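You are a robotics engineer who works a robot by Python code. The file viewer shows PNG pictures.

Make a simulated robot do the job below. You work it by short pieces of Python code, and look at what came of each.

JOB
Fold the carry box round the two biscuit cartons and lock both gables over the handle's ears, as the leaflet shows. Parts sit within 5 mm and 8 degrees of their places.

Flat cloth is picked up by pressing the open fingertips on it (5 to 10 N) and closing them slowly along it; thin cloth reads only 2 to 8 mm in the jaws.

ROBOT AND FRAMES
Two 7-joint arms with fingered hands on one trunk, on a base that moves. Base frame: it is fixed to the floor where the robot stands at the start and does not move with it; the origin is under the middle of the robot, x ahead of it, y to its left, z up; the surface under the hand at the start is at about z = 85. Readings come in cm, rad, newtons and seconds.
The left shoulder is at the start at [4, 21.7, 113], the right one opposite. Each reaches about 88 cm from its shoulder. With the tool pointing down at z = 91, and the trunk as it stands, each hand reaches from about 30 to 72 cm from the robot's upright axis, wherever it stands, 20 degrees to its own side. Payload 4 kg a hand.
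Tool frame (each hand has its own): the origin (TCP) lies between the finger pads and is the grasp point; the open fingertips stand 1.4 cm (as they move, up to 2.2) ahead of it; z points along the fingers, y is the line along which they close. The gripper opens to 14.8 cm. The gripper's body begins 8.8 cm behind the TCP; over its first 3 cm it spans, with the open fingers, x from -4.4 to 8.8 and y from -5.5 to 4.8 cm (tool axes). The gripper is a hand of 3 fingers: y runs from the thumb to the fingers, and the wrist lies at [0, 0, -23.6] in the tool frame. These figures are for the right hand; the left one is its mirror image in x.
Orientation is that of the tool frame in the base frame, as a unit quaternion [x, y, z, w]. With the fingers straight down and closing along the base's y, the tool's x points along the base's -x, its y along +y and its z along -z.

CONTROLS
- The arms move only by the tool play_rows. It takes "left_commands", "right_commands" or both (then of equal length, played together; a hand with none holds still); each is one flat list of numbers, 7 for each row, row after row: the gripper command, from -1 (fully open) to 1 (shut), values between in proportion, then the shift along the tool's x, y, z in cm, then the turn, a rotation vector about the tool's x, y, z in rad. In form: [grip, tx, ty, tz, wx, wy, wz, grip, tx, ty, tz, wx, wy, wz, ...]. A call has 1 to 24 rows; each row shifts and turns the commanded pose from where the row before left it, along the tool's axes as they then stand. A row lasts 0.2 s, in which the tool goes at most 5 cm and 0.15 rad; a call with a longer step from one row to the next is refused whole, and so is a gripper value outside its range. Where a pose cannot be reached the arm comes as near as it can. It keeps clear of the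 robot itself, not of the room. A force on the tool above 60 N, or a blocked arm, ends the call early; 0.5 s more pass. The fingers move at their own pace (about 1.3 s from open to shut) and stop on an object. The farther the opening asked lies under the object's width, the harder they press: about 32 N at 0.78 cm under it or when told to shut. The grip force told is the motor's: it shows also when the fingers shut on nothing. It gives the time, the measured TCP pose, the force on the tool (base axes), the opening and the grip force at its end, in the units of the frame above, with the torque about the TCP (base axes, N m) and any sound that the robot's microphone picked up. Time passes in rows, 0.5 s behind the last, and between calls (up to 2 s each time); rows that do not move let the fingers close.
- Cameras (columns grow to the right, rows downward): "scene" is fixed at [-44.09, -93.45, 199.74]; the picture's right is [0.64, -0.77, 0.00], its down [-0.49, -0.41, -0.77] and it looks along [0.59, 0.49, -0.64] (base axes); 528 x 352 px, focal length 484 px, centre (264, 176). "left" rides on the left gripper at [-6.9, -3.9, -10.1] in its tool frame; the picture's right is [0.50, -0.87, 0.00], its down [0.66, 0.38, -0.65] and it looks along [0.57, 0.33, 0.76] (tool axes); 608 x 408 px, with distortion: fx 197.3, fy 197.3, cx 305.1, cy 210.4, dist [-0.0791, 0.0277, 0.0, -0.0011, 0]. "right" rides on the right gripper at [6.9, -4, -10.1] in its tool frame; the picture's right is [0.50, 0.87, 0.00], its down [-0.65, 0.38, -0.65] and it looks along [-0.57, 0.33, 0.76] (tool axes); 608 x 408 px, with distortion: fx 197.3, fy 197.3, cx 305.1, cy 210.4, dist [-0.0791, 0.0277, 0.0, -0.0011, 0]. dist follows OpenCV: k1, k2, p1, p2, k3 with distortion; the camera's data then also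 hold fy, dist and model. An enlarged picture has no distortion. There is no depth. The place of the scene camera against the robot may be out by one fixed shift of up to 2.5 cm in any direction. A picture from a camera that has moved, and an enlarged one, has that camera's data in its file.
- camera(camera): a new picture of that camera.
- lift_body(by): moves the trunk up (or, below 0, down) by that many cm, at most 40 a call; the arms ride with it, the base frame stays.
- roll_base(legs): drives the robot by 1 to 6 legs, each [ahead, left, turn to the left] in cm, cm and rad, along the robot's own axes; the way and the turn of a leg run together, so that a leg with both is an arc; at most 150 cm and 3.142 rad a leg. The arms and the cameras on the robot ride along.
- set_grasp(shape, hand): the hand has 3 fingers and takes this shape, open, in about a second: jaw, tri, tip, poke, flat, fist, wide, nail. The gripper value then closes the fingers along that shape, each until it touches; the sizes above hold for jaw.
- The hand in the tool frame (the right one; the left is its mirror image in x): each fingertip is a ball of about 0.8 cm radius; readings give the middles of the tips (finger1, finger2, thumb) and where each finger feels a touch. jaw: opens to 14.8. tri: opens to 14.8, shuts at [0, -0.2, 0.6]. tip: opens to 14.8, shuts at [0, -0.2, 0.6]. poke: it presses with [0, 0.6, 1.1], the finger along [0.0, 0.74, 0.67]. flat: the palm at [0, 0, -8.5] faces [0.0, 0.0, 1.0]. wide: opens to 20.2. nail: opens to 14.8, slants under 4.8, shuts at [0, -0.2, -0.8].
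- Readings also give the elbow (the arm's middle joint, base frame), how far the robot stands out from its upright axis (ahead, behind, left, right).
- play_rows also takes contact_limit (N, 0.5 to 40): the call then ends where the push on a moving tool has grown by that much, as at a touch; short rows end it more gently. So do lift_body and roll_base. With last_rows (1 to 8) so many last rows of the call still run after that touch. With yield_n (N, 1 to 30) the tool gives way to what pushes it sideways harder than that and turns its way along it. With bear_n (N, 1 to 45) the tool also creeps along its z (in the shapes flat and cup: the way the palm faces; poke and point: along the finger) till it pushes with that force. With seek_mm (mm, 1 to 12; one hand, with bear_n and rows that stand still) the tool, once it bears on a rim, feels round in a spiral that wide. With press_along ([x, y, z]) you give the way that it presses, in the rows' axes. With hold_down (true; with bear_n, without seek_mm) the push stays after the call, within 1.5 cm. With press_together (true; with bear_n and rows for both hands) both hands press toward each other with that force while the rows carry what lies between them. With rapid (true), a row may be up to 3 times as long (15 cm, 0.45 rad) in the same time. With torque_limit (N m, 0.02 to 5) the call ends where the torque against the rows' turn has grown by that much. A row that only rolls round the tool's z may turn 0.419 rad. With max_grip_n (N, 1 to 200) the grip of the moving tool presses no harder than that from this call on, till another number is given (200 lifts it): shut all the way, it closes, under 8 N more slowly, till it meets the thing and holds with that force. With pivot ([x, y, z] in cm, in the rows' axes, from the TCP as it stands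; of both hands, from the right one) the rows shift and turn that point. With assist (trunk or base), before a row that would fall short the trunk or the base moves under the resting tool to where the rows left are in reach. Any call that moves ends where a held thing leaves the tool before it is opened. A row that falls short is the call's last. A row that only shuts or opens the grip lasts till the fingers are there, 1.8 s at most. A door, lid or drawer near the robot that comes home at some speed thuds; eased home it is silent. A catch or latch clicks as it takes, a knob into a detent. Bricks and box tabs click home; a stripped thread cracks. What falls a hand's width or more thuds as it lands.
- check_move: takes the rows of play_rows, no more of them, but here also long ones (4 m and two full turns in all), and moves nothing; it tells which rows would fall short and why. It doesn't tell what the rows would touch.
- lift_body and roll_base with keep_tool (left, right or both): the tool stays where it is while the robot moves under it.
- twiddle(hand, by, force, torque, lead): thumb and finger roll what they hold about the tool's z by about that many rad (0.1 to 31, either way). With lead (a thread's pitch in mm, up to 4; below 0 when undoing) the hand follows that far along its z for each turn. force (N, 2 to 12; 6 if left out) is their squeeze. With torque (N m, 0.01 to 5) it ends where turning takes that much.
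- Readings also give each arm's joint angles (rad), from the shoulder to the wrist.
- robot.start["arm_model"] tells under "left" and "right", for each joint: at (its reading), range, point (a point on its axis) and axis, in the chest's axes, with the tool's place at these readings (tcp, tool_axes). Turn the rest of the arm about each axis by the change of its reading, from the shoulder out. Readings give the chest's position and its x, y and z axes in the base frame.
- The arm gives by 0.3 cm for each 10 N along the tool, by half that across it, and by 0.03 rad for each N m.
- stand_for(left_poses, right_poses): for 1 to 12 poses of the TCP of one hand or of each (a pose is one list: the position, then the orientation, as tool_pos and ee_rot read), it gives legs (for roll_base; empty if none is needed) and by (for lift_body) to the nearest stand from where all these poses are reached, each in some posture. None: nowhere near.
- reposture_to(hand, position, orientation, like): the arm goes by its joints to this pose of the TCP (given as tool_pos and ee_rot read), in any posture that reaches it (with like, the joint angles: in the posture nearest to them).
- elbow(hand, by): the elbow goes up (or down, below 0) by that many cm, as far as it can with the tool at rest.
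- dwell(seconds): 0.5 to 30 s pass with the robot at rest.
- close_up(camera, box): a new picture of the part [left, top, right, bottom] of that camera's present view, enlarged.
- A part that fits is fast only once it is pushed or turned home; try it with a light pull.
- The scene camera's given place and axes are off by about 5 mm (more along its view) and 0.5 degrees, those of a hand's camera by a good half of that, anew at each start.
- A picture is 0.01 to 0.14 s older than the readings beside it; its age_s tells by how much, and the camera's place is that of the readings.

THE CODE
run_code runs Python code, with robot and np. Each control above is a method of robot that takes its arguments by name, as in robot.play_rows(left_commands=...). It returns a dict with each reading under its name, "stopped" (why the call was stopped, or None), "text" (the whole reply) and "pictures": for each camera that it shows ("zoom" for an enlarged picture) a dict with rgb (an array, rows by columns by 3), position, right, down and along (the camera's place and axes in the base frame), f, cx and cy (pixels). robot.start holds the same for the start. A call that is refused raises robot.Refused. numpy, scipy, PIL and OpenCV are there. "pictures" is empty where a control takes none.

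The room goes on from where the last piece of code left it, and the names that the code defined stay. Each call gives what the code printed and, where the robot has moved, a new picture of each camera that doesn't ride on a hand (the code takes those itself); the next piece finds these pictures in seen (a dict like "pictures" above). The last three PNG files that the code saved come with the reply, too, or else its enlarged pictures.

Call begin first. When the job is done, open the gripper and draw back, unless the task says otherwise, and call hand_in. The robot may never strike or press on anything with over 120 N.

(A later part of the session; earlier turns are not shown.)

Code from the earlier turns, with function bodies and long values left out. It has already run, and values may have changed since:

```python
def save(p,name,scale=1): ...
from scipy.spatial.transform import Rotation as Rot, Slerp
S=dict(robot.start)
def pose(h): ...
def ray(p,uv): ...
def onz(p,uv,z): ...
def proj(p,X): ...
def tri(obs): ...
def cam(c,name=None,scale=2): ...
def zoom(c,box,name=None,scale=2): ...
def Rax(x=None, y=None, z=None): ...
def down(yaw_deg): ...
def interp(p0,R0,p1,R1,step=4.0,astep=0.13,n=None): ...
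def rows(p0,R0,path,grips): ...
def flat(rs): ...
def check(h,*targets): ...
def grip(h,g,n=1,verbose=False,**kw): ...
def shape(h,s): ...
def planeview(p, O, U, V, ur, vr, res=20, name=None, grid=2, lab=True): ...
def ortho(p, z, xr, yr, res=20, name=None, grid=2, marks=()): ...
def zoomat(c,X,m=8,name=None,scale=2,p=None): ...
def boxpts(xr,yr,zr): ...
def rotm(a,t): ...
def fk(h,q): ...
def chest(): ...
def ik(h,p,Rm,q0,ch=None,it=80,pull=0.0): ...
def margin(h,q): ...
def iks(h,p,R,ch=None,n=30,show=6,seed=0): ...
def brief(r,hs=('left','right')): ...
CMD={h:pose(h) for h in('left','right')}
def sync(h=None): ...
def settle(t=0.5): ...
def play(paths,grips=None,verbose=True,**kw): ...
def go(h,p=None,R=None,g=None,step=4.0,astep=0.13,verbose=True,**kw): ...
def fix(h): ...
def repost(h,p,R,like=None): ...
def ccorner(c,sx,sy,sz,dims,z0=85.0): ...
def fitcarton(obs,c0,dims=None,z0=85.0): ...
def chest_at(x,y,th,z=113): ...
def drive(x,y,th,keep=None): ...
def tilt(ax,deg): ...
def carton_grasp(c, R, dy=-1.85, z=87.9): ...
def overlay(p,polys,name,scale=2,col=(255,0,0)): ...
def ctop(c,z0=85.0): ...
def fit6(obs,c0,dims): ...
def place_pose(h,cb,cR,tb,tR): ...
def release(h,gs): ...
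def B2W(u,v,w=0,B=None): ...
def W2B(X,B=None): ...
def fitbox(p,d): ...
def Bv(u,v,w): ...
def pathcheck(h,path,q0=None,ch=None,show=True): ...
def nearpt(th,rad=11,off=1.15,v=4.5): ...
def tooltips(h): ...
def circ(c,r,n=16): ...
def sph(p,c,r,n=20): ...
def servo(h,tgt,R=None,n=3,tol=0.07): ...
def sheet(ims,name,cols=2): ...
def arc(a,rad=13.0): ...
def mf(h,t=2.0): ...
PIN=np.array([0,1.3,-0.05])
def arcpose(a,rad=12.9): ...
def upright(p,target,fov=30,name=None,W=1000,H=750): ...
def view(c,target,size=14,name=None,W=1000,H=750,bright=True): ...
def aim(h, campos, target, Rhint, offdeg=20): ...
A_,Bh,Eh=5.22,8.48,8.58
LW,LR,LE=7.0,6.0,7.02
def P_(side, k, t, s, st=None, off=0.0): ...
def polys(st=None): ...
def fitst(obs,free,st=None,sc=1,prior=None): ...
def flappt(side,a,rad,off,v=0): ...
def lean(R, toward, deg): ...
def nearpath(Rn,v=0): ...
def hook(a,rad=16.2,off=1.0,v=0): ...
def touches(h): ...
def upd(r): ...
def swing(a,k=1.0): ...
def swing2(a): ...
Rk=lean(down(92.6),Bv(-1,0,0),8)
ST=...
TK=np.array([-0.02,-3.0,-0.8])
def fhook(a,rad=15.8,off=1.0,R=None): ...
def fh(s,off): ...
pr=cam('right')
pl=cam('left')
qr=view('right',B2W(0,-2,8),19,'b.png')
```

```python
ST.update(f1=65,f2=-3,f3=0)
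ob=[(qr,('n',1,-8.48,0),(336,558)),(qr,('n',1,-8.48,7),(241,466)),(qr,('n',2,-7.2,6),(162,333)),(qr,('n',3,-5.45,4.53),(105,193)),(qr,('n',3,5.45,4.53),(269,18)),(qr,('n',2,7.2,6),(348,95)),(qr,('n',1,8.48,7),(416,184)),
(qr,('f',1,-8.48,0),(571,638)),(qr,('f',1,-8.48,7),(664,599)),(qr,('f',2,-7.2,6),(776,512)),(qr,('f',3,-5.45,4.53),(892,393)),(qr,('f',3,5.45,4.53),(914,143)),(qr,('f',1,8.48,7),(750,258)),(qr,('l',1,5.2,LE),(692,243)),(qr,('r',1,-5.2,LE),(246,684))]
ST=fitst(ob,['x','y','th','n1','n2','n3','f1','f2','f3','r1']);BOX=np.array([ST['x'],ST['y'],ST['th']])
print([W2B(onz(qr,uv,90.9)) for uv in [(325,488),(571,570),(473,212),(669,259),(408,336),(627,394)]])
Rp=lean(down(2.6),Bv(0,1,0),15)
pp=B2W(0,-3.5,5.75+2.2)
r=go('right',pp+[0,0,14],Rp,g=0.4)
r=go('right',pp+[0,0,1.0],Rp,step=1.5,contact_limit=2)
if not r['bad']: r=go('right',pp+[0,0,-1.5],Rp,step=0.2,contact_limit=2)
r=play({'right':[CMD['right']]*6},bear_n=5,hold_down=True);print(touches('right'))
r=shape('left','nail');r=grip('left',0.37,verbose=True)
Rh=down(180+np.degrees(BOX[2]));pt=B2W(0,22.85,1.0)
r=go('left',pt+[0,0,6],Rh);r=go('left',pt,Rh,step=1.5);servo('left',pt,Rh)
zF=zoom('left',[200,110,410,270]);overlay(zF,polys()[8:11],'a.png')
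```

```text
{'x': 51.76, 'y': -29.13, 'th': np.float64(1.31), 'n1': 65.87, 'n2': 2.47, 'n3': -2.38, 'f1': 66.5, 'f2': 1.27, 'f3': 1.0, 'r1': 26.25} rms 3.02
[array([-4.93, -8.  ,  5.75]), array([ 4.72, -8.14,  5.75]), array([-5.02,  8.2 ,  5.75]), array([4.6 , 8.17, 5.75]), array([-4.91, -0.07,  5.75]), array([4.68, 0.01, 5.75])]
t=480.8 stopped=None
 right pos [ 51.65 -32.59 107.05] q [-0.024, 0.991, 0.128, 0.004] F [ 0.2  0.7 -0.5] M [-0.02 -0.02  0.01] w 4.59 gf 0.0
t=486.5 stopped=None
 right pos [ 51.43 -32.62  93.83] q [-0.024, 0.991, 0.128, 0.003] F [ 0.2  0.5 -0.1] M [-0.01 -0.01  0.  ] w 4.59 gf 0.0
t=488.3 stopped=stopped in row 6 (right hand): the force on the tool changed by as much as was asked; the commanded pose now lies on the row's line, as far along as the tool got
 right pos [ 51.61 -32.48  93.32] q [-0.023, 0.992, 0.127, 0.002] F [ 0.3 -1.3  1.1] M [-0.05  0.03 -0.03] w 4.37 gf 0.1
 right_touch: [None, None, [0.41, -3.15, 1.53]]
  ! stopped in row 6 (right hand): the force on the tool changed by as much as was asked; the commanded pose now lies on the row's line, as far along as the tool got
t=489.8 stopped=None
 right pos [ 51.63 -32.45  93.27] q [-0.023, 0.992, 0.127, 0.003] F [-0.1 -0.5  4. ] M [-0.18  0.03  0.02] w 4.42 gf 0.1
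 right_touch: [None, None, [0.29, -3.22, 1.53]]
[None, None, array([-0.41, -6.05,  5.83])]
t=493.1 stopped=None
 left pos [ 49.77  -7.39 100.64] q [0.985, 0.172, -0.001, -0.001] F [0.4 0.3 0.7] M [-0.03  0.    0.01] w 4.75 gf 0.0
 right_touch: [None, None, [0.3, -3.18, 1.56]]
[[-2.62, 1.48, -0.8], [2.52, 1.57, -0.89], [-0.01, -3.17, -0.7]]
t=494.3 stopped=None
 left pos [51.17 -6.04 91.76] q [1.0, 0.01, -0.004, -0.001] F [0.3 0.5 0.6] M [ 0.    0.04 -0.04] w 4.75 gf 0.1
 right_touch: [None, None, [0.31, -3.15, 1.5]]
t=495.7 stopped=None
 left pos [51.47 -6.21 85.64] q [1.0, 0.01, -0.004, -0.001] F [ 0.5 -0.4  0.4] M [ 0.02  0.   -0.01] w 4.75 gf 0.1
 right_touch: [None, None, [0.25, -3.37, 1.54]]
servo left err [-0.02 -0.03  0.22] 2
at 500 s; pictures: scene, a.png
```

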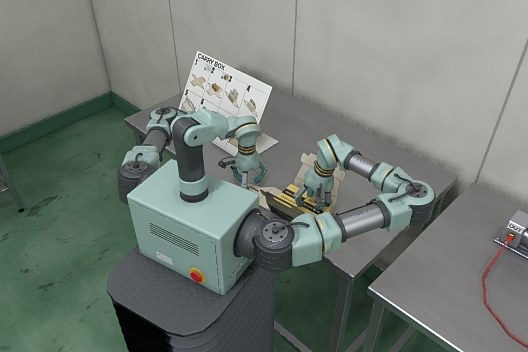

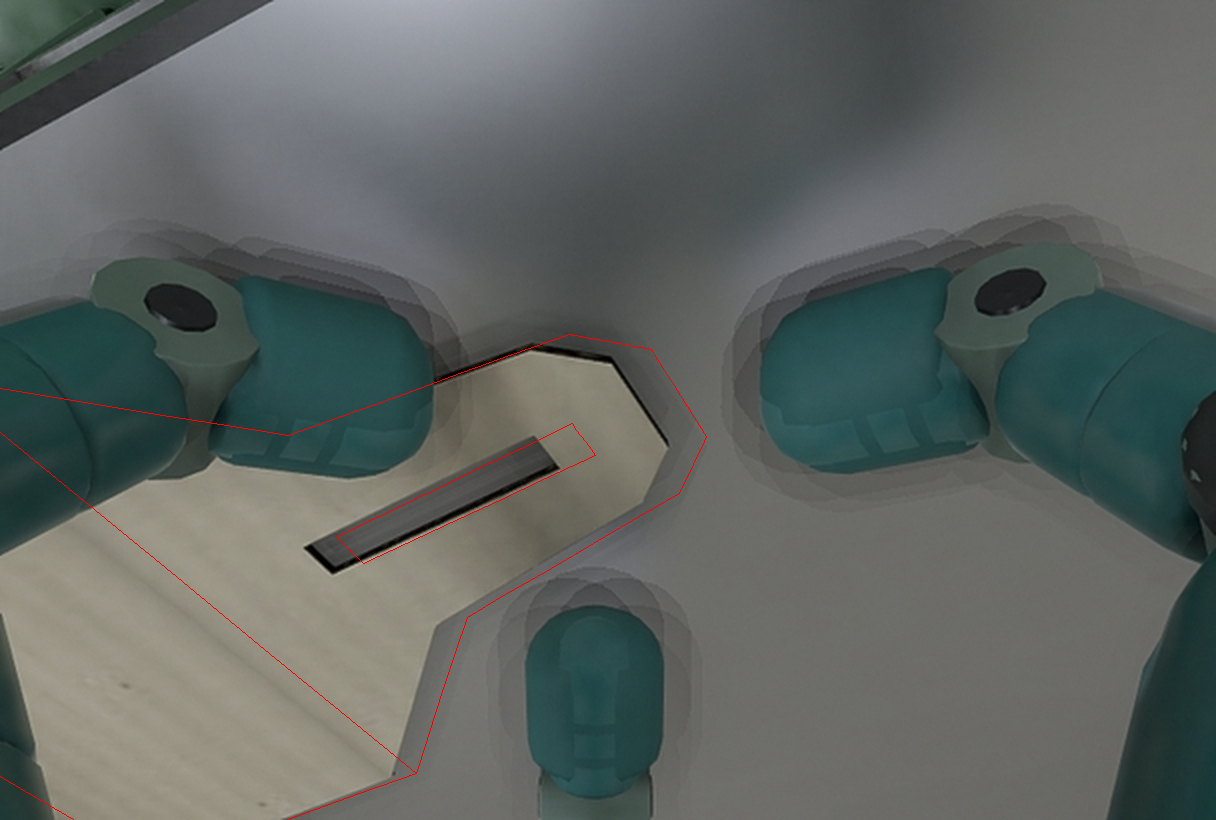

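```python
ob=[(zF,('l',2,-1.53,7.6),(532,349)),(zF,('l',2,-0.81,8.4),(609,363)),(zF,('l',2,0.81,8.4),(667,446)),(zF,('l',2,1.53,7.6),(643,505)),(zF,('l',2,2.12,3.4),(436,627)),(zF,('l',2,5.2,0),(395,774)),(zF,('l',2,-0.32,2.72),(303,547)),(zF,('l',2,0.32,2.72),(332,574)),(zF,('l',2,0.32,6.9),(560,468))]
STl=fitst(ob,['x','y','th'],sc=2);Bl=np.array([STl['x'],STl['y'],STl['th']])
Rh=down(180+np.degrees(Bl[2]))
servo('left',B2W(0,22.8,0.4,Bl),Rh)
r=go('left',CMD['left'][0]+[0,0,-1.0],step=0.1,contact_limit=2)
r=play({'left':[CMD['left']]*6},bear_n=5);print([None if t is None else W2B(B2W(*t),Bl) for t in touches('left')])
zF=zoom('left',[200,110,410,270]);overlay(zF,polys(STl)[8:11],'a.png')
```

```text
{'x': 51.75, 'y': -29.69, 'th': np.float64(1.49)} rms 0.99
servo left err [ 0.12 -0.19  0.01] 2
t=506.6 stopped=stopped in row 9 (left hand): the force on the tool changed by as much as was asked; the commanded pose now lies on the row's line, as far along as the tool got
 left pos [51.01 -6.69 84.96] q [1.0, 0.015, 0.001, -0.001] F [0.9 0.9 1.1] M [-0.01  0.04  0.  ] w 4.79 gf 0.1
 left_touch: [[-2.42, 1.42, 0.02], None, [-0.1, -2.78, 0.01]]
 right_touch: [None, None, [0.35, -3.15, 1.55]]
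  ! stopped in row 9 (left hand): the force on the tool changed by as much as was asked; the commanded pose now lies on the row's line, as far along as the tool got
t=508.5 stopped=None
 left pos [51.18 -6.9  85.06] q [1.0, 0.015, 0.001, -0.001] F [-1.9  0.   5.5] M [-0.08  0.04  0.02] w 4.75 gf 0.1
 left_touch: [[-2.27, 1.3, 0.04], [2.23, 1.5, 0.0], None]
 right_touch: [None, None, [0.31, -3.25, 1.53]]
[array([-2.25, 21.49, -0.14]), array([ 2.25, 21.31, -0.09]), None]
at 508 s; pictures: scene, a.png
```

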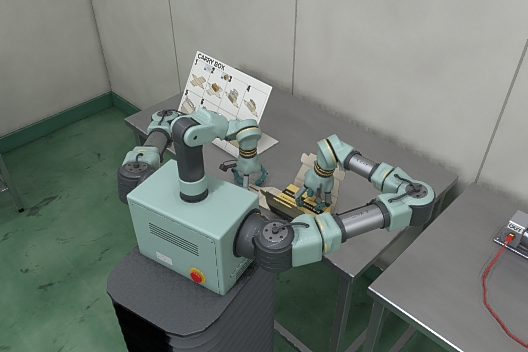

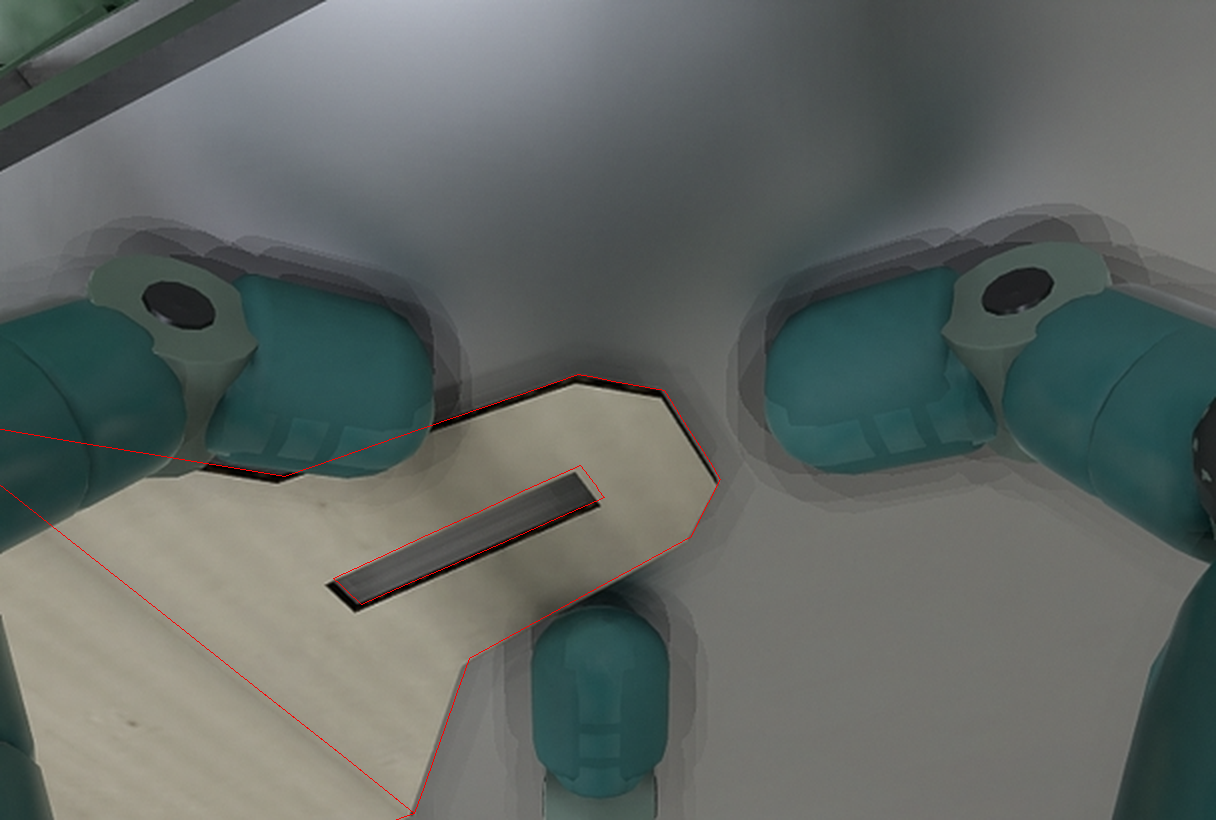

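```python
ST.update(x=STl['x'],y=STl['y'],th=STl['th']);BOX=Bl.copy()
r=play({'left':[CMD['left']]*5},{'left':0.47},bear_n=4,max_grip_n=6)
r=play({'left':[CMD['left']]*5},{'left':0.65},bear_n=4,max_grip_n=6);print(touches('left'),r['left_fingertips'])
pb,Rb=CMD['left'];pin0=pb+Rb.apply(PIN);rad=W2B(pin0)[1]-Eh;print(rad)
def arcL(a):
    t=np.radians(a);R=Rot.from_rotvec(Bv(1,0,0)*np.radians(max(0,(a-10)*0.85)))*Rb
    return pin0+Bv(0,-rad*(1-np.cos(t)),rad*np.sin(t))-R.apply(PIN),R
pathcheck('left',[arcL(a) for a in range(0,46,5)],show=3);
if S['left_grip_force']>3:
    r=play({'left':[arcL(a) for a in np.arange(1.5,15.1,1.5)]})
    zF=zoom('left',[200,110,410,270]);overlay(zF,polys(dict(ST,l1=14,l2=2))[8:11],'a.png')
```

```text
t=510.6 stopped=None
 left pos [51.25 -6.74 84.94] q [1.0, 0.016, 0.002, -0.001] F [-0.2  1.9  6.4] M [-0.04  0.04  0.01] w 3.89 gf 0.0
 left_touch: [[-2.08, 0.98, -0.02], [1.82, 1.27, -0.11], [-0.12, -2.75, 0.03]]
 right_touch: [None, None, [0.35, -3.15, 1.56]]
t=512.1 stopped=None
 left pos [51.13 -6.98 85.07] q [1.0, 0.016, 0.001, -0.001] F [ 0.3 -2.8  1.3] M [-0.01  0.01 -0.01] w 3.37 gf 6.1
 left_touch: [[-1.61, 1.37, -0.12], [1.89, 1.32, -0.03], None]
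 right_touch: [None, None, [0.35, -3.28, 1.42]]
[array([-1.64, 21.34,  0.03]), array([ 1.86, 21.41, -0.05]), None] [[-2.31, 1.18, -0.83], [2.28, 1.23, -0.78], [0.08, -2.11, -0.96]]
12.837881510509229
0 True [ 1.57  0.56 -1.71  1.91 -2.15  1.73  2.27] m 0.60 elb [ 38.3   17.5  112.54]
3 True [ 1.69  0.5  -1.77  1.91 -2.09  1.77  2.29] m 0.60 elb [ 39.34  15.7  116.53]
6 True [ 1.85  0.31 -1.9   1.85 -2.05  1.9   2.31] m 0.66 elb [ 41.6    9.41 121.94]
9 True [ 1.97  0.09 -2.01  1.74 -2.    2.02  2.28] m 0.49 elb [ 42.56   1.6  125.92]
t=515.4 stopped=None
 left pos [51.1  -7.15 88.25] q [0.999, 0.013, 0.0, -0.036] F [-0.3 -3.2 -0.6] M [0.02 0.04 0.  ] w 3.37 gf 5.1
 left_touch: [[-1.63, 1.26, -0.01], [1.89, 1.32, -0.09], None]
 right_touch: [None, None, [0.35, -3.18, 1.53]]
at 516 s; pictures: scene, a.png
```

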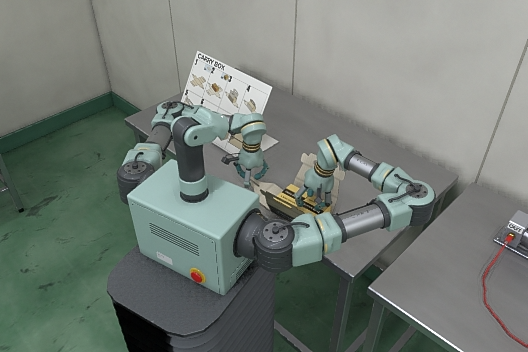

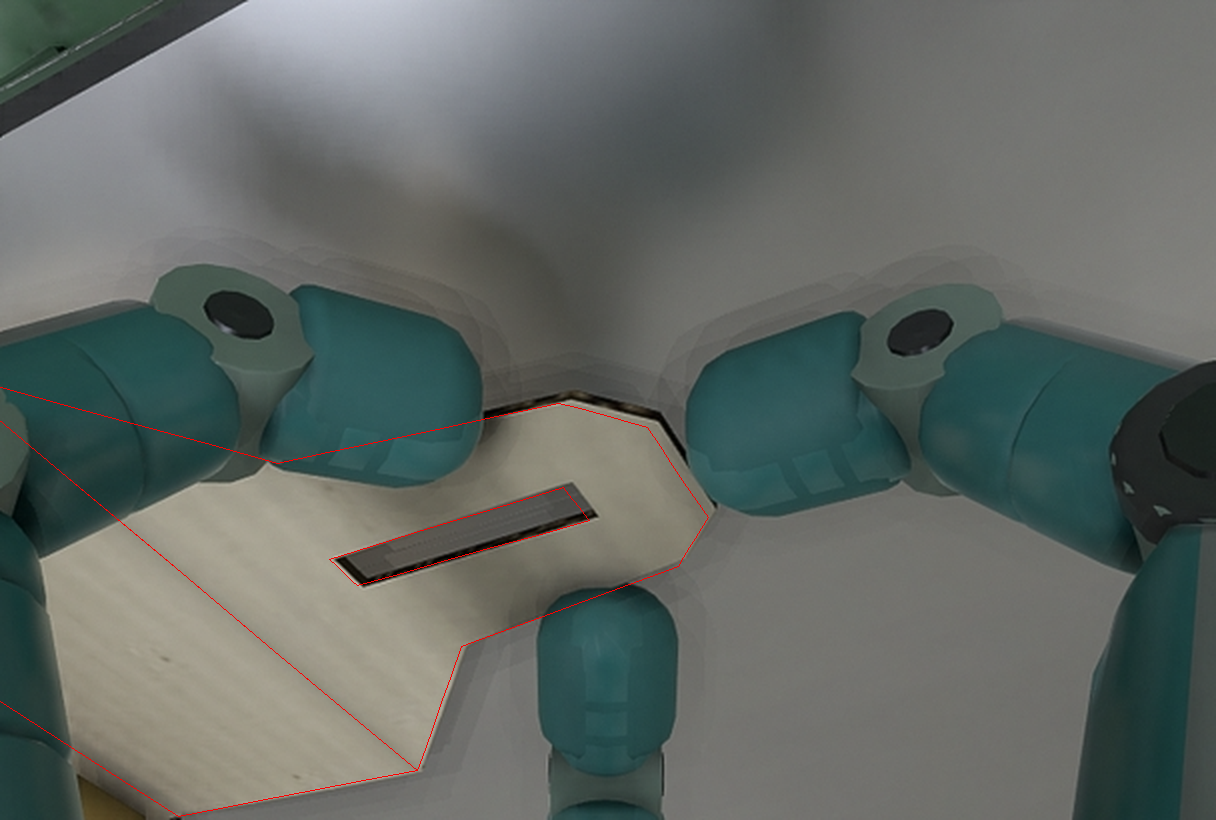

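```python
def arcL2(a):
    p,R=arcL(a);t=np.radians(a);return p-0.22*Bv(0,np.cos(t),np.sin(t)),R
r=play({'left':[arcL2(a) for a in np.arange(15,30.1,1.5)]});print(mf('left',1))
r=play({'left':[arcL2(a) for a in np.arange(31.5,46.6,1.5)]});print(mf('left',1))
r=grip('left',0.3,verbose=True)
r=go('left',CMD['left'][0]+Bv(0,2,5),step=1.5)
sync('right');r=go('right',CMD['right'][0]+[0,0,2],step=0.5)
r=go('right',CMD['right'][0]+[0,0,13],step=2)
r=go('left',B2W(-2,22,22),down(181.5))
r=shape('left','jaw')
r=go('right',B2W(1,-8,26),down(91.5),g=-1);settle()
qr=view('right',B2W(0,0,8),24,'b.png',W=1200,H=900)
```

```text
t=521.2 stopped=None
 left pos [51.26 -8.67 91.56] q [0.989, 0.014, -0.001, -0.148] F [-0.5  0.6  0.2] M [ 0.   -0.01 -0.02] w 3.25 gf 5.4
 left_touch: [[-1.6, 0.95, -0.2], [1.81, 1.16, -0.18], None]
 right_touch: [None, None, [0.23, -3.2, 1.47]]
[-0.04  0.21 -0.37]
t=524.8 stopped=None
 left pos [ 51.21 -11.06  94.77] q [0.964, 0.013, 0.0, -0.266] F [0.7 2.3 0.5] M [0.   0.   0.03] w 3.25 gf 5.4
 left_touch: [[-1.76, 1.01, -0.2], [1.83, 1.14, -0.18], None]
 right_touch: [None, None, [0.35, -3.16, 1.48]]
[0.46 1.4  0.53]
t=526.8 stopped=None
 left pos [ 51.11 -11.07  94.82] q [0.964, 0.013, 0.0, -0.266] F [-0.5  0.4  0.1] M [ 0.03 -0.01  0.  ] w 5.10 gf 0.1
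 right_touch: [None, None, [0.31, -3.17, 1.51]]
[[-2.97, 1.74, -0.59], [3.03, 1.68, -0.58], [-0.02, -3.41, -0.63]]
t=528.3 stopped=None
 left pos [51.09 -9.12 99.64] q [0.964, 0.013, 0.0, -0.265] F [ 1.  -0.2  0. ] M [-0.02  0.01  0.01] w 5.11 gf 0.1
 right_touch: [None, None, [0.3, -3.2, 1.51]]
t=530.1 stopped=None
 right pos [ 51.6  -32.54  95.17] q [-0.023, 0.992, 0.127, 0.003] F [-0.1 -0.4  0.1] M [-0.01  0.02  0.02] w 4.45 gf 0.1
t=532.1 stopped=None
 right pos [ 51.66 -32.43 108.07] q [-0.023, 0.992, 0.127, 0.003] F [0.  0.  0.9] M [-0.01 -0.03  0.  ] w 4.45 gf 0.0
t=533.7 stopped=None
 left pos [ 48.98  -7.29 107.17] q [1.0, 0.01, 0.001, -0.001] F [-0.7  0.3 -0.2] M [ 0.    0.   -0.01] w 5.11 gf 0.0
t=538.0 stopped=None
 right pos [ 53.07 -37.6  110.93] q [0.718, -0.696, -0.004, 0.0] F [-0.2  0.   0.1] M [ 0.01 -0.01  0.04] w 14.79 gf 0.0
at 539 s; pictures: scene, b.png
```

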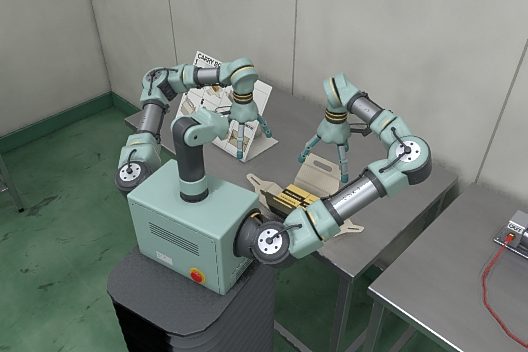

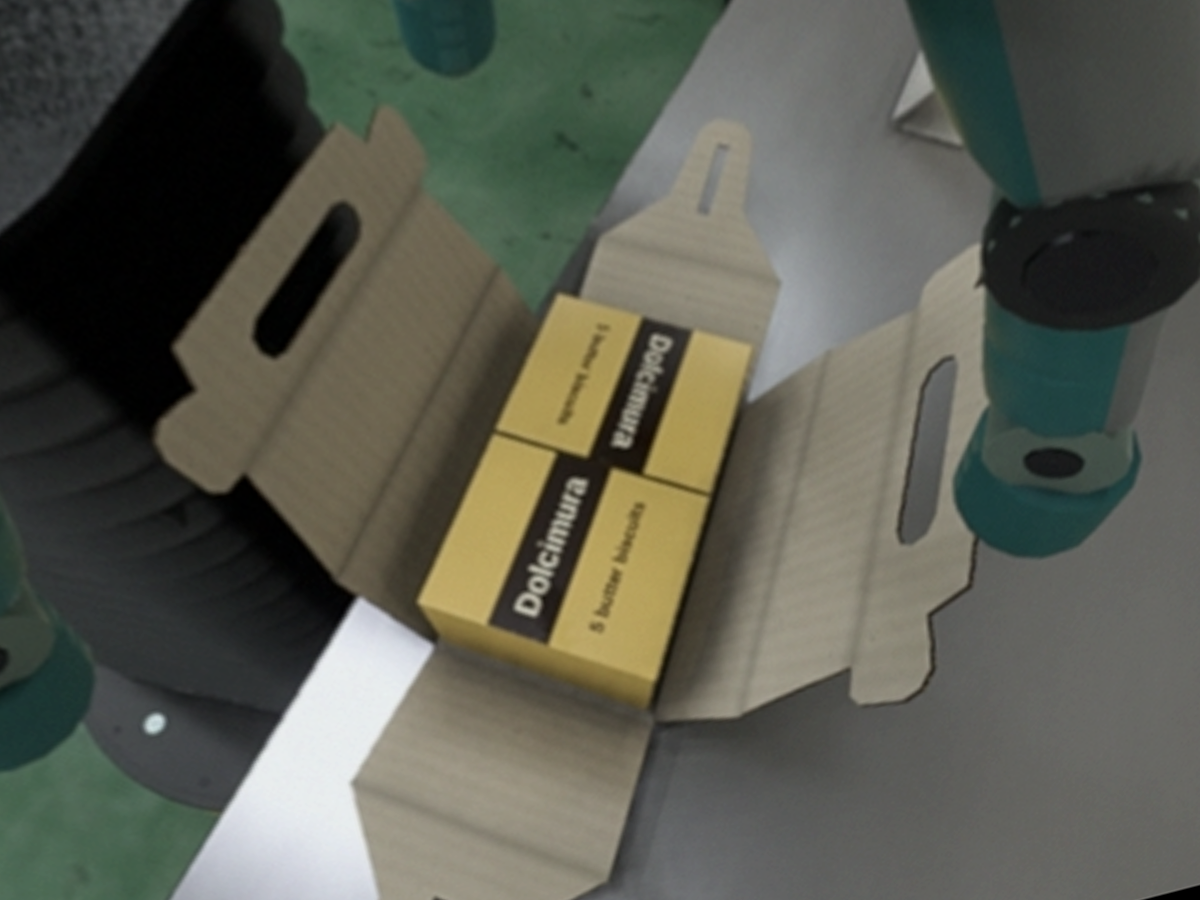

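```python
ST.update(l1=27,l2=2)
ob=[(qr,('n',1,-8.48,0),(435,642)),(qr,('n',1,-8.48,7),(336,580)),(qr,('n',2,-7.2,6),(246,477)),(qr,('n',3,-5.45,4.53),(172,346)),(qr,('n',3,5.45,4.53),(334,124)),(qr,('n',2,7.2,6),(423,187)),(qr,('n',1,8.48,7),(499,265)),
(qr,('f',1,-8.48,0),(654,721)),(qr,('f',1,-8.48,7),(741,715)),(qr,('f',2,-7.2,6),(850,668)),(qr,('f',3,-5.45,4.53),(970,586)),(qr,('f',1,8.48,7),(829,348)),(qr,('l',1,5.2,LE),(780,281)),(qr,('l',1,-5.2,LE),(598,237)),(qr,('l',2,0.81,8.4),(739,121)),(qr,('l',2,-0.81,8.4),(714,120)),(qr,('r',1,-5.2,LE),(351,783)),(qr,('r',1,5.2,LE),(609,880))]
ST=fitst(ob,['x','y','th','n1','n2','n3','f1','f2','f3','r1','l1','l2']);BOX=np.array([ST['x'],ST['y'],ST['th']])
print([W2B(onz(qr,uv,90.9)) for uv in [(419,604),(657,680),(557,293),(752,344),(494,435),(708,496),(497,430),(709,491)]])
yaw=np.degrees(BOX[2]);V0=-1.5
TA=np.array([0,-8.15,0.62])
def RA(l): return lean(down(90+yaw),Bv(-1,0,0),l)
def Apose(th,ph,l,s=5.3,off=0.85,tip=TA):
    st=dict(ST,f1=th,f2=ph);R=RA(l);return P_('f',2,V0,s,st,off=-off)-R.apply(tip),R
RB=lean(down(180+yaw),Bv(0.866,-0.5,0),20);TB=np.array([7.13,4.1,0.62]);print('B tips',[Rot.from_euler('z',-BOX[2]).apply(RB.apply(t)) for t in ([7.13,4.1,.6],[-7.13,4.1,.6],[0,-8.15,.6],[-6.9,-3.9,-10.1])])
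def Bpose(th,ph,s=4.0,off=1.05):
    st=dict(ST,n1=th,n2=ph);return P_('n',2,V0,s,st,off=-off)-RB.apply(TB),RB
ks=np.linspace(0,1,6)
pa=[Apose(66,1,25,s=14,off=2.2),Apose(66,1,25,off=2.0)]+[Apose(66+26*k,1+7*k,25+10*k) for k in ks]+[Apose(92.5,22,35),Apose(92.5,22,0,tip=np.array([0,-4.5,.6]))]
pb=[Bpose(66,2,s=14,off=5),Bpose(66,2,off=3.5)]+[Bpose(66+26*k,2+6*k) for k in ks]+[Bpose(92.5,22)]
for st in [(-3,-22,0.3),(-4,-26,0.25)]:
    print(st);ch=chest_at(*st);pathcheck('right',pa,ch=ch,show=3);pathcheck('left',pb,ch=ch,show=3)
```

```text
{'x': 51.6, 'y': -29.16, 'th': np.float64(1.64), 'n1': 66.35, 'n2': 1.93, 'n3': -2.94, 'f1': 66.21, 'f2': 1.95, 'f3': -0.23, 'r1': 28.27, 'l1': 24.81, 'l2': -4.12} rms 2.69
[array([-4.8 , -8.09,  5.75]), array([ 4.84, -7.99,  5.75]), array([-4.96,  8.27,  5.75]), array([4.71, 8.25, 5.75]), array([-4.88, -0.09,  5.75]), array([ 4.74, -0.02,  5.75]), array([-4.85,  0.19,  5.75]), array([4.72, 0.22, 5.75])]
B tips [array([ 6.88, -3.95,  2.25]), array([-6.74, -4.33, -1.97]), array([ 0.39,  7.92, -1.96]), array([-9.48,  5.39,  6.78])]
(-3, -22, 0.3)
0 False [ 1.95  0.19 -2.53  0.36 -1.89  2.86 -1.05] m 0.00 elb [ 41.82 -36.46 124.17]
3 True [ 1.91  0.49 -2.05  0.99 -1.73  2.35 -0.17] m 0.51 elb [ 42.25 -46.24 122.91]
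6 True [ 1.94  0.51 -2.09  1.06 -1.67  2.43 -0.18] m 0.43 elb [ 41.84 -47.06 123.89]
9 True [ 1.92  0.78 -1.82  1.79 -1.91  1.85  0.66] m 0.73 elb [ 39.57 -56.34 122.02]
0 True [ 1.69 -0.17 -1.3   2.19 -2.4   2.1   2.93] m 0.08 elb [ 30.7    1.69 118.22]
3 True [ 1.56 -0.09 -1.49  1.99 -2.48  1.87  2.78] m 0.23 elb [ 30.83   4.36 113.12]
6 True [ 1.61 -0.09 -1.51  1.88 -2.39  1.78  2.72] m 0.29 elb [ 30.76   4.64 114.66]
8 True [ 1.62 -0.09 -1.53  1.8  -2.35  1.72  2.68] m 0.31 elb [ 30.73   4.6  115.27]
(-4, -26, 0.25)
0 False [ 1.91  0.04 -2.4   0.27 -1.61  2.57 -0.78] m 0.16 elb [ 39.2 -36.6 123.2]
3 True [ 1.85  0.26 -2.08  0.7  -1.75  2.46 -0.34] m 0.40 elb [ 40.8  -43.98 121.81]
6 True [ 1.9   0.29 -2.12  0.81 -1.69  2.53 -0.33] m 0.33 elb [ 40.51 -45.2  123.1 ]
9 True [ 1.9   0.6  -1.82  1.64 -1.86  1.8   0.66] m 0.74 elb [ 39.13 -56.12 122.8 ]
0 True [ 1.67 -0.01 -1.28  2.29 -2.39  2.13  2.9 ] m 0.11 elb [ 30.48   1.66 117.56]
3 True [ 1.55  0.06 -1.48  2.07 -2.48  1.88  2.75] m 0.26 elb [ 30.21   4.38 112.69]
6 True [ 1.59  0.07 -1.5   1.96 -2.4   1.79  2.69] m 0.32 elb [ 30.14   4.6  114.23]
8 True [ 1.61  0.07 -1.52  1.88 -2.35  1.73  2.65] m 0.36 elb [ 30.14   4.53 114.86]
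at 539 s; pictures: none, as the robot has not moved
```

```python
r=drive(-2.5,-21.5,0.32)
def Aat(u,w,l,tip=TA): R=RA(l);return B2W(u,V0,w)-R.apply(tip),R
def via(h,poses,step=2.0,astep=0.1):
    path=[];p0,R0=CMD[h]
    for p,R in poses: path+=interp(p0,R0,p,R,step,astep);p0,R0=p,R
    return path
pa=[Aat(14.5,23,5),Aat(14.5,18,8),Aat(14.5,13,18),Apose(66,2,25,off=2.0)]
pb=[(Bpose(66,2,off=4.5)[0]+Bv(-2,0,12),RB),(Bpose(66,2,off=4.5)[0]+Bv(-2,0,0),RB),Bpose(66,2,off=3.5)]
check('right',*pa);check('left',*pb)
```

```text
t=540.9 stopped=None
 left pos [ 35.03   3.92 107.07] q [0.995, 0.095, 0.002, 0.001] F [-0.6 -0.7  0.1] M [-0.05  0.03 -0.02] w 14.75 gf 0.1
 right pos [ 44.09 -25.16 110.97] q [0.774, -0.633, -0.002, 0.0] F [ 0.2 -0.3 -0.2] M [ 0.01 -0.01  0.03] w 14.79 gf 0.1
[-1.8, -21.57, 0.32] [51.8, 27.6, 44.7, 49.1]
every row is in reach
right fingertips at the last pose, as now bent (base frame): [[52.7, -37.8, 100.9], [52.3, -23.6, 100.9], [63.6, -30.4, 95.8]]
every row is in reach
left fingertips at the last pose, as now bent (base frame): [[25.2, -31.9, 89.7], [38.8, -31.1, 93.9], [32.0, -19.4, 89.7]]
at 541 s; pictures: scene
```

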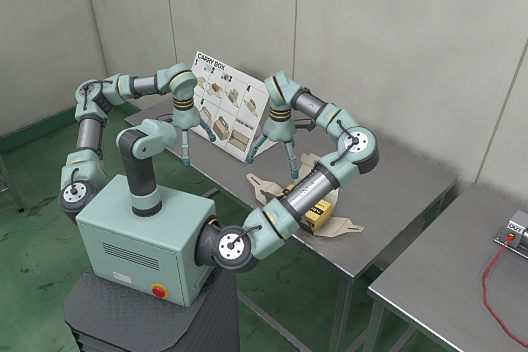

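```python
r=play({'right':via('right',pa[:2],3)})
r=play({'right':via('right',pa[2:],1.0,0.05)},contact_limit=2.5)
r=play({'left':via('left',pb[:1],3)})
r=play({'left':via('left',pb[1:],1.5)},contact_limit=2.5);settle()
pr=cam('right');overlay(pr,polys(),'r.png')
pl=cam('left');overlay(pl,polys(),'l.png')
```

```text
t=543.4 stopped=None
 right pos [ 58.03 -30.36 104.84] q [0.716, -0.695, -0.049, 0.048] F [-0.9 -1.2  0.2] M [ 0.01 -0.01 -0.01] w 14.79 gf 0.2
t=547.3 stopped=None
 right pos [ 56.49 -30.54  99.74] q [0.701, -0.68, -0.15, 0.156] F [0.9 0.8 0. ] M [0.   0.03 0.02] w 14.79 gf 0.1
t=550.1 stopped=None
 left pos [ 28.95 -27.43 103.11] q [0.985, 0.015, 0.151, 0.083] F [-0.2  0.2 -0.2] M [0.01 0.01 0.04] w 14.75 gf 0.1
t=556.5 stopped=None
 left pos [ 31.7  -27.23  91.63] q [0.985, 0.014, 0.15, 0.083] F [ 0.  -0.3 -0.8] M [-0.02  0.01  0.  ] w 14.75 gf 0.0
at 557 s; pictures: scene, r.png, l.png
```

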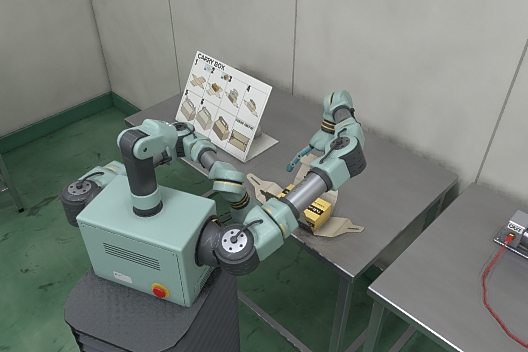

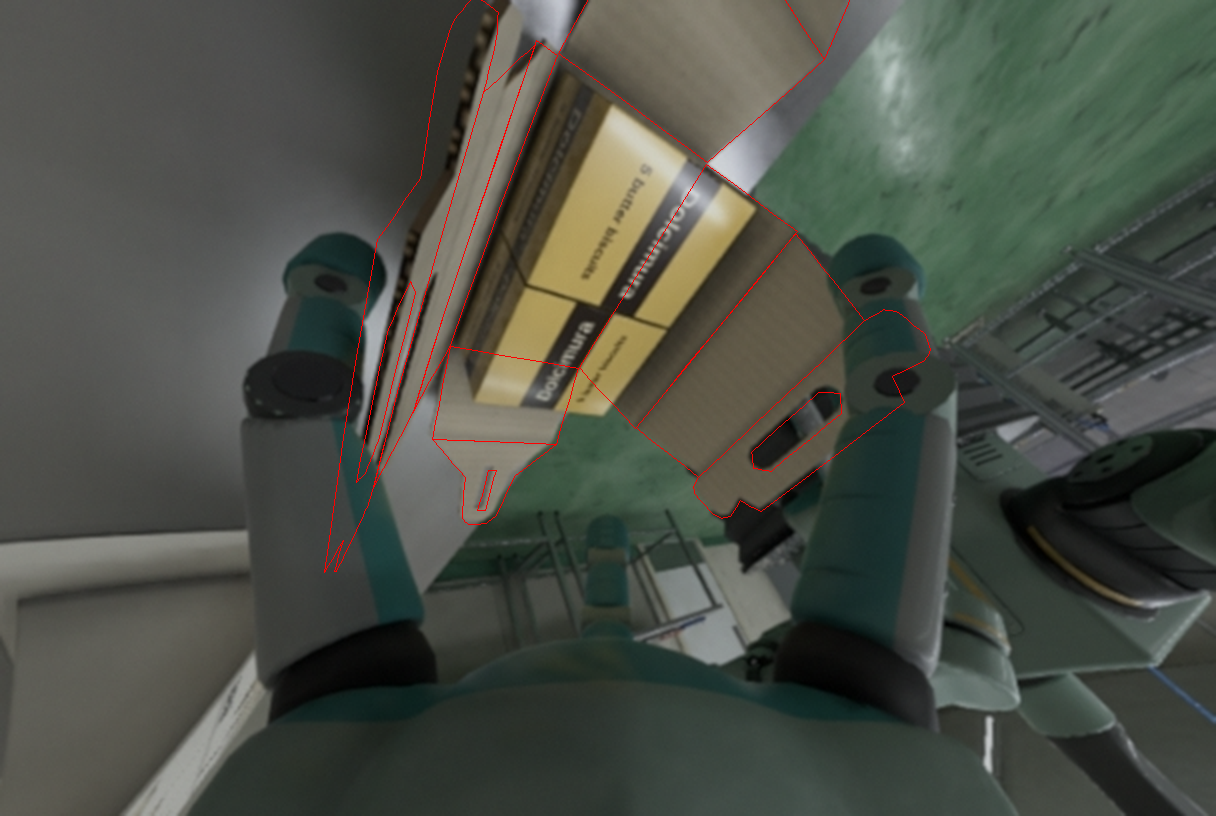

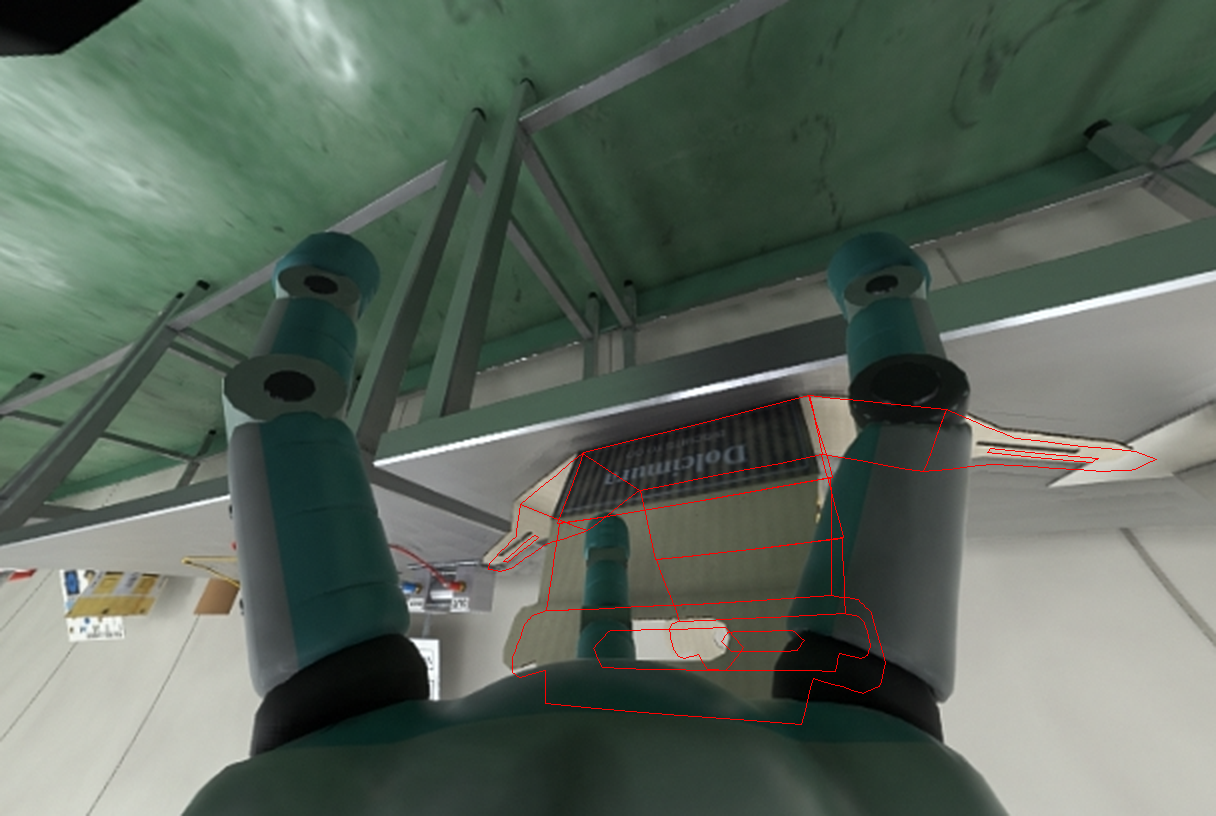

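```python
def both(pa,pb,n,**kw):
    A=[];Bq=[];a0,b0=CMD['right'],CMD['left']
    for a,b in zip(pa,pb):
        A+=interp(*a0,*a,n=n);Bq+=interp(*b0,*b,n=n);a0,b0=a,b
    return play({'right':A,'left':Bq},**kw)
ks=np.linspace(0,1,6)
r=both([Apose(66+25*k,2+6*k,25+10*k,off=0.85+0.9*(1-k)) for k in ks],[Bpose(66+25*k,2+6*k,off=1.05+1.2*(1-k)) for k in ks],4,contact_limit=4)
print(mf('right',1),S['left_mean force'],touches('right'),touches('left'))
st=dict(ST,n1=91,n2=8,n3=0,f1=91,f2=8,f3=0)
pr=cam('right');overlay(pr,polys(st)[:8],'r.png')
pl=cam('left');overlay(pl,polys(st)[:4],'l.png')
```

```text
t=562.5 stopped=None
 right pos [ 50.45 -30.82 102.64] q [0.685, -0.664, -0.209, 0.215] F [ 0.7 -0.5 -0.4] M [ 0.03 -0.03 -0.01] w 14.80 gf 0.0
 left pos [ 39.11 -27.22  93.86] q [0.985, 0.014, 0.151, 0.084] F [-0.4 -0.7  0.3] M [-0.01 -0.04  0.01] w 14.76 gf 0.0
 left_touch: [None, [8.0, 4.06, 1.23], None]
 right_touch: [None, None, [-0.02, -7.71, 1.08]]
[ 0.32 -0.14 -0.51] [-0.45, -0.03, 0.24] [None, None, array([ 4.55, -1.63, 12.19])] [None, array([-4.6 , -1.77, 10.62]), None]
at 564 s; pictures: scene, r.png, l.png
```

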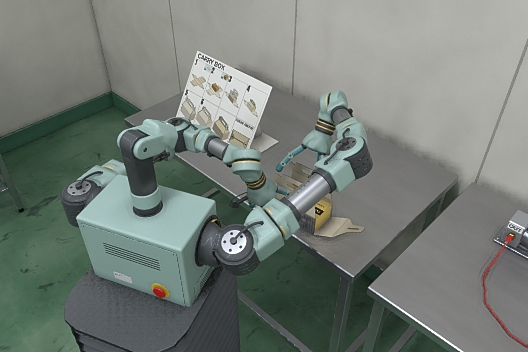

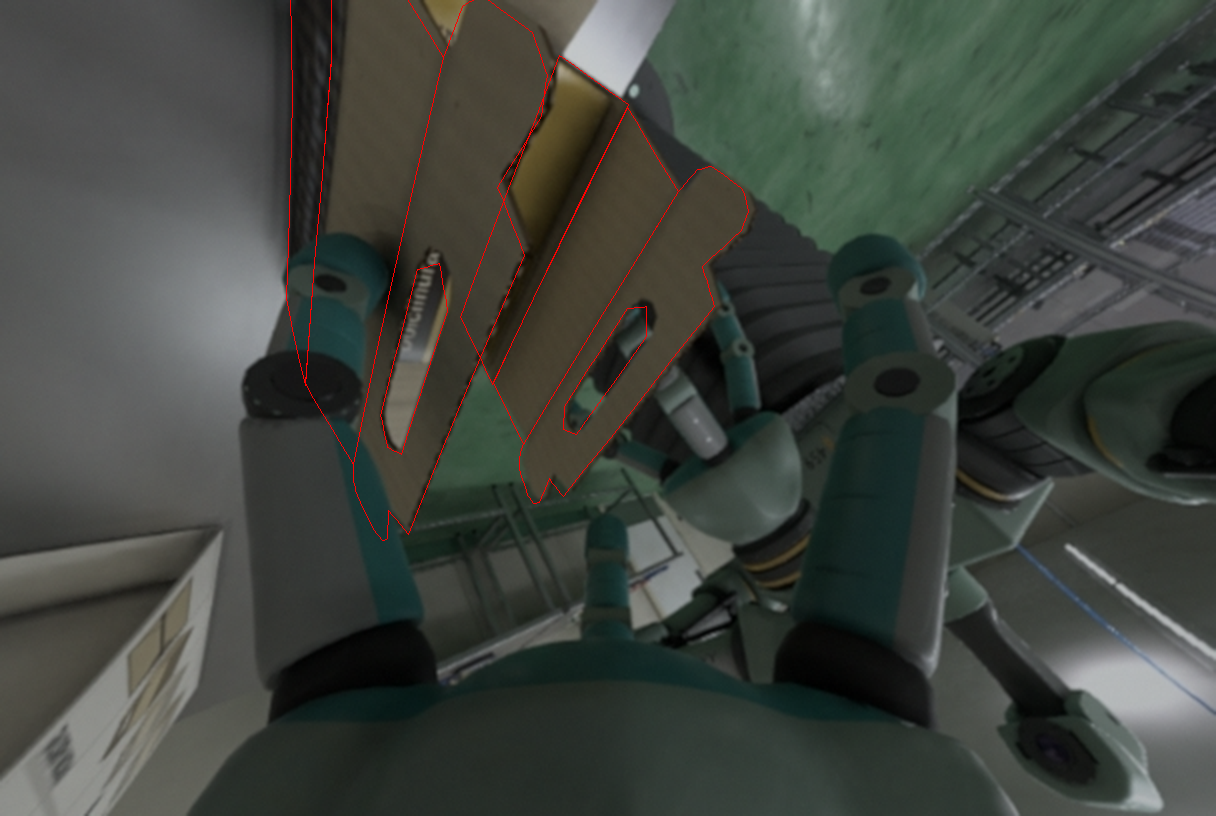

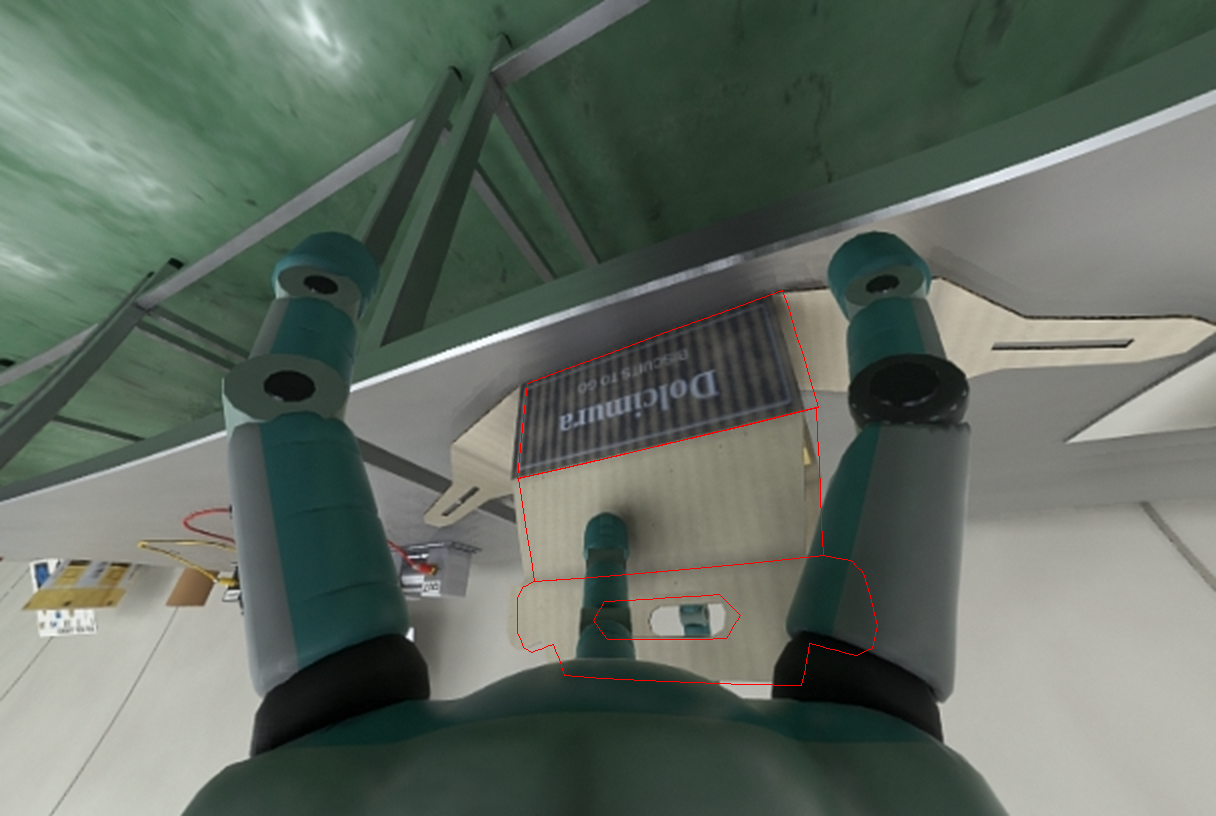

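```python
r=both([Apose(93,12,35),Apose(93,17,35),Apose(93,22,35)],[Bpose(93,12),Bpose(93,17),Bpose(93,22)],4,contact_limit=6)
print(mf('right',1),S['left_mean force'],touches('right'),touches('left'))
st=dict(ST,n1=93,n2=22,n3=0,f1=93,f2=22,f3=0)
pr=cam('right');overlay(pr,polys(st)[:8],'r.png')
pl=cam('left');overlay(pl,polys(st)[:4],'l.png')
```

```text
t=566.6 stopped=None
 right pos [ 48.82 -30.84 102.57] q [0.684, -0.665, -0.209, 0.214] F [2.4 0.6 0.3] M [ 0.03 -0.11  0.  ] w 14.79 gf 0.0
 left pos [ 40.45 -27.06  93.91] q [0.985, 0.012, 0.151, 0.085] F [-2.8 -0.2  0.1] M [ 0.   -0.04 -0.08] w 14.76 gf 0.0
 left_touch: [None, [7.85, 4.02, 1.16], None]
 right_touch: [None, None, [0.01, -7.99, 1.06]]
[ 2.26  0.1  -0.29] [-2.69, -0.12, -0.28] [None, None, array([ 2.8 , -1.57, 11.98])] [None, array([-3.2 , -1.54, 10.75]), None]
at 568 s; pictures: scene, r.png, l.png
```

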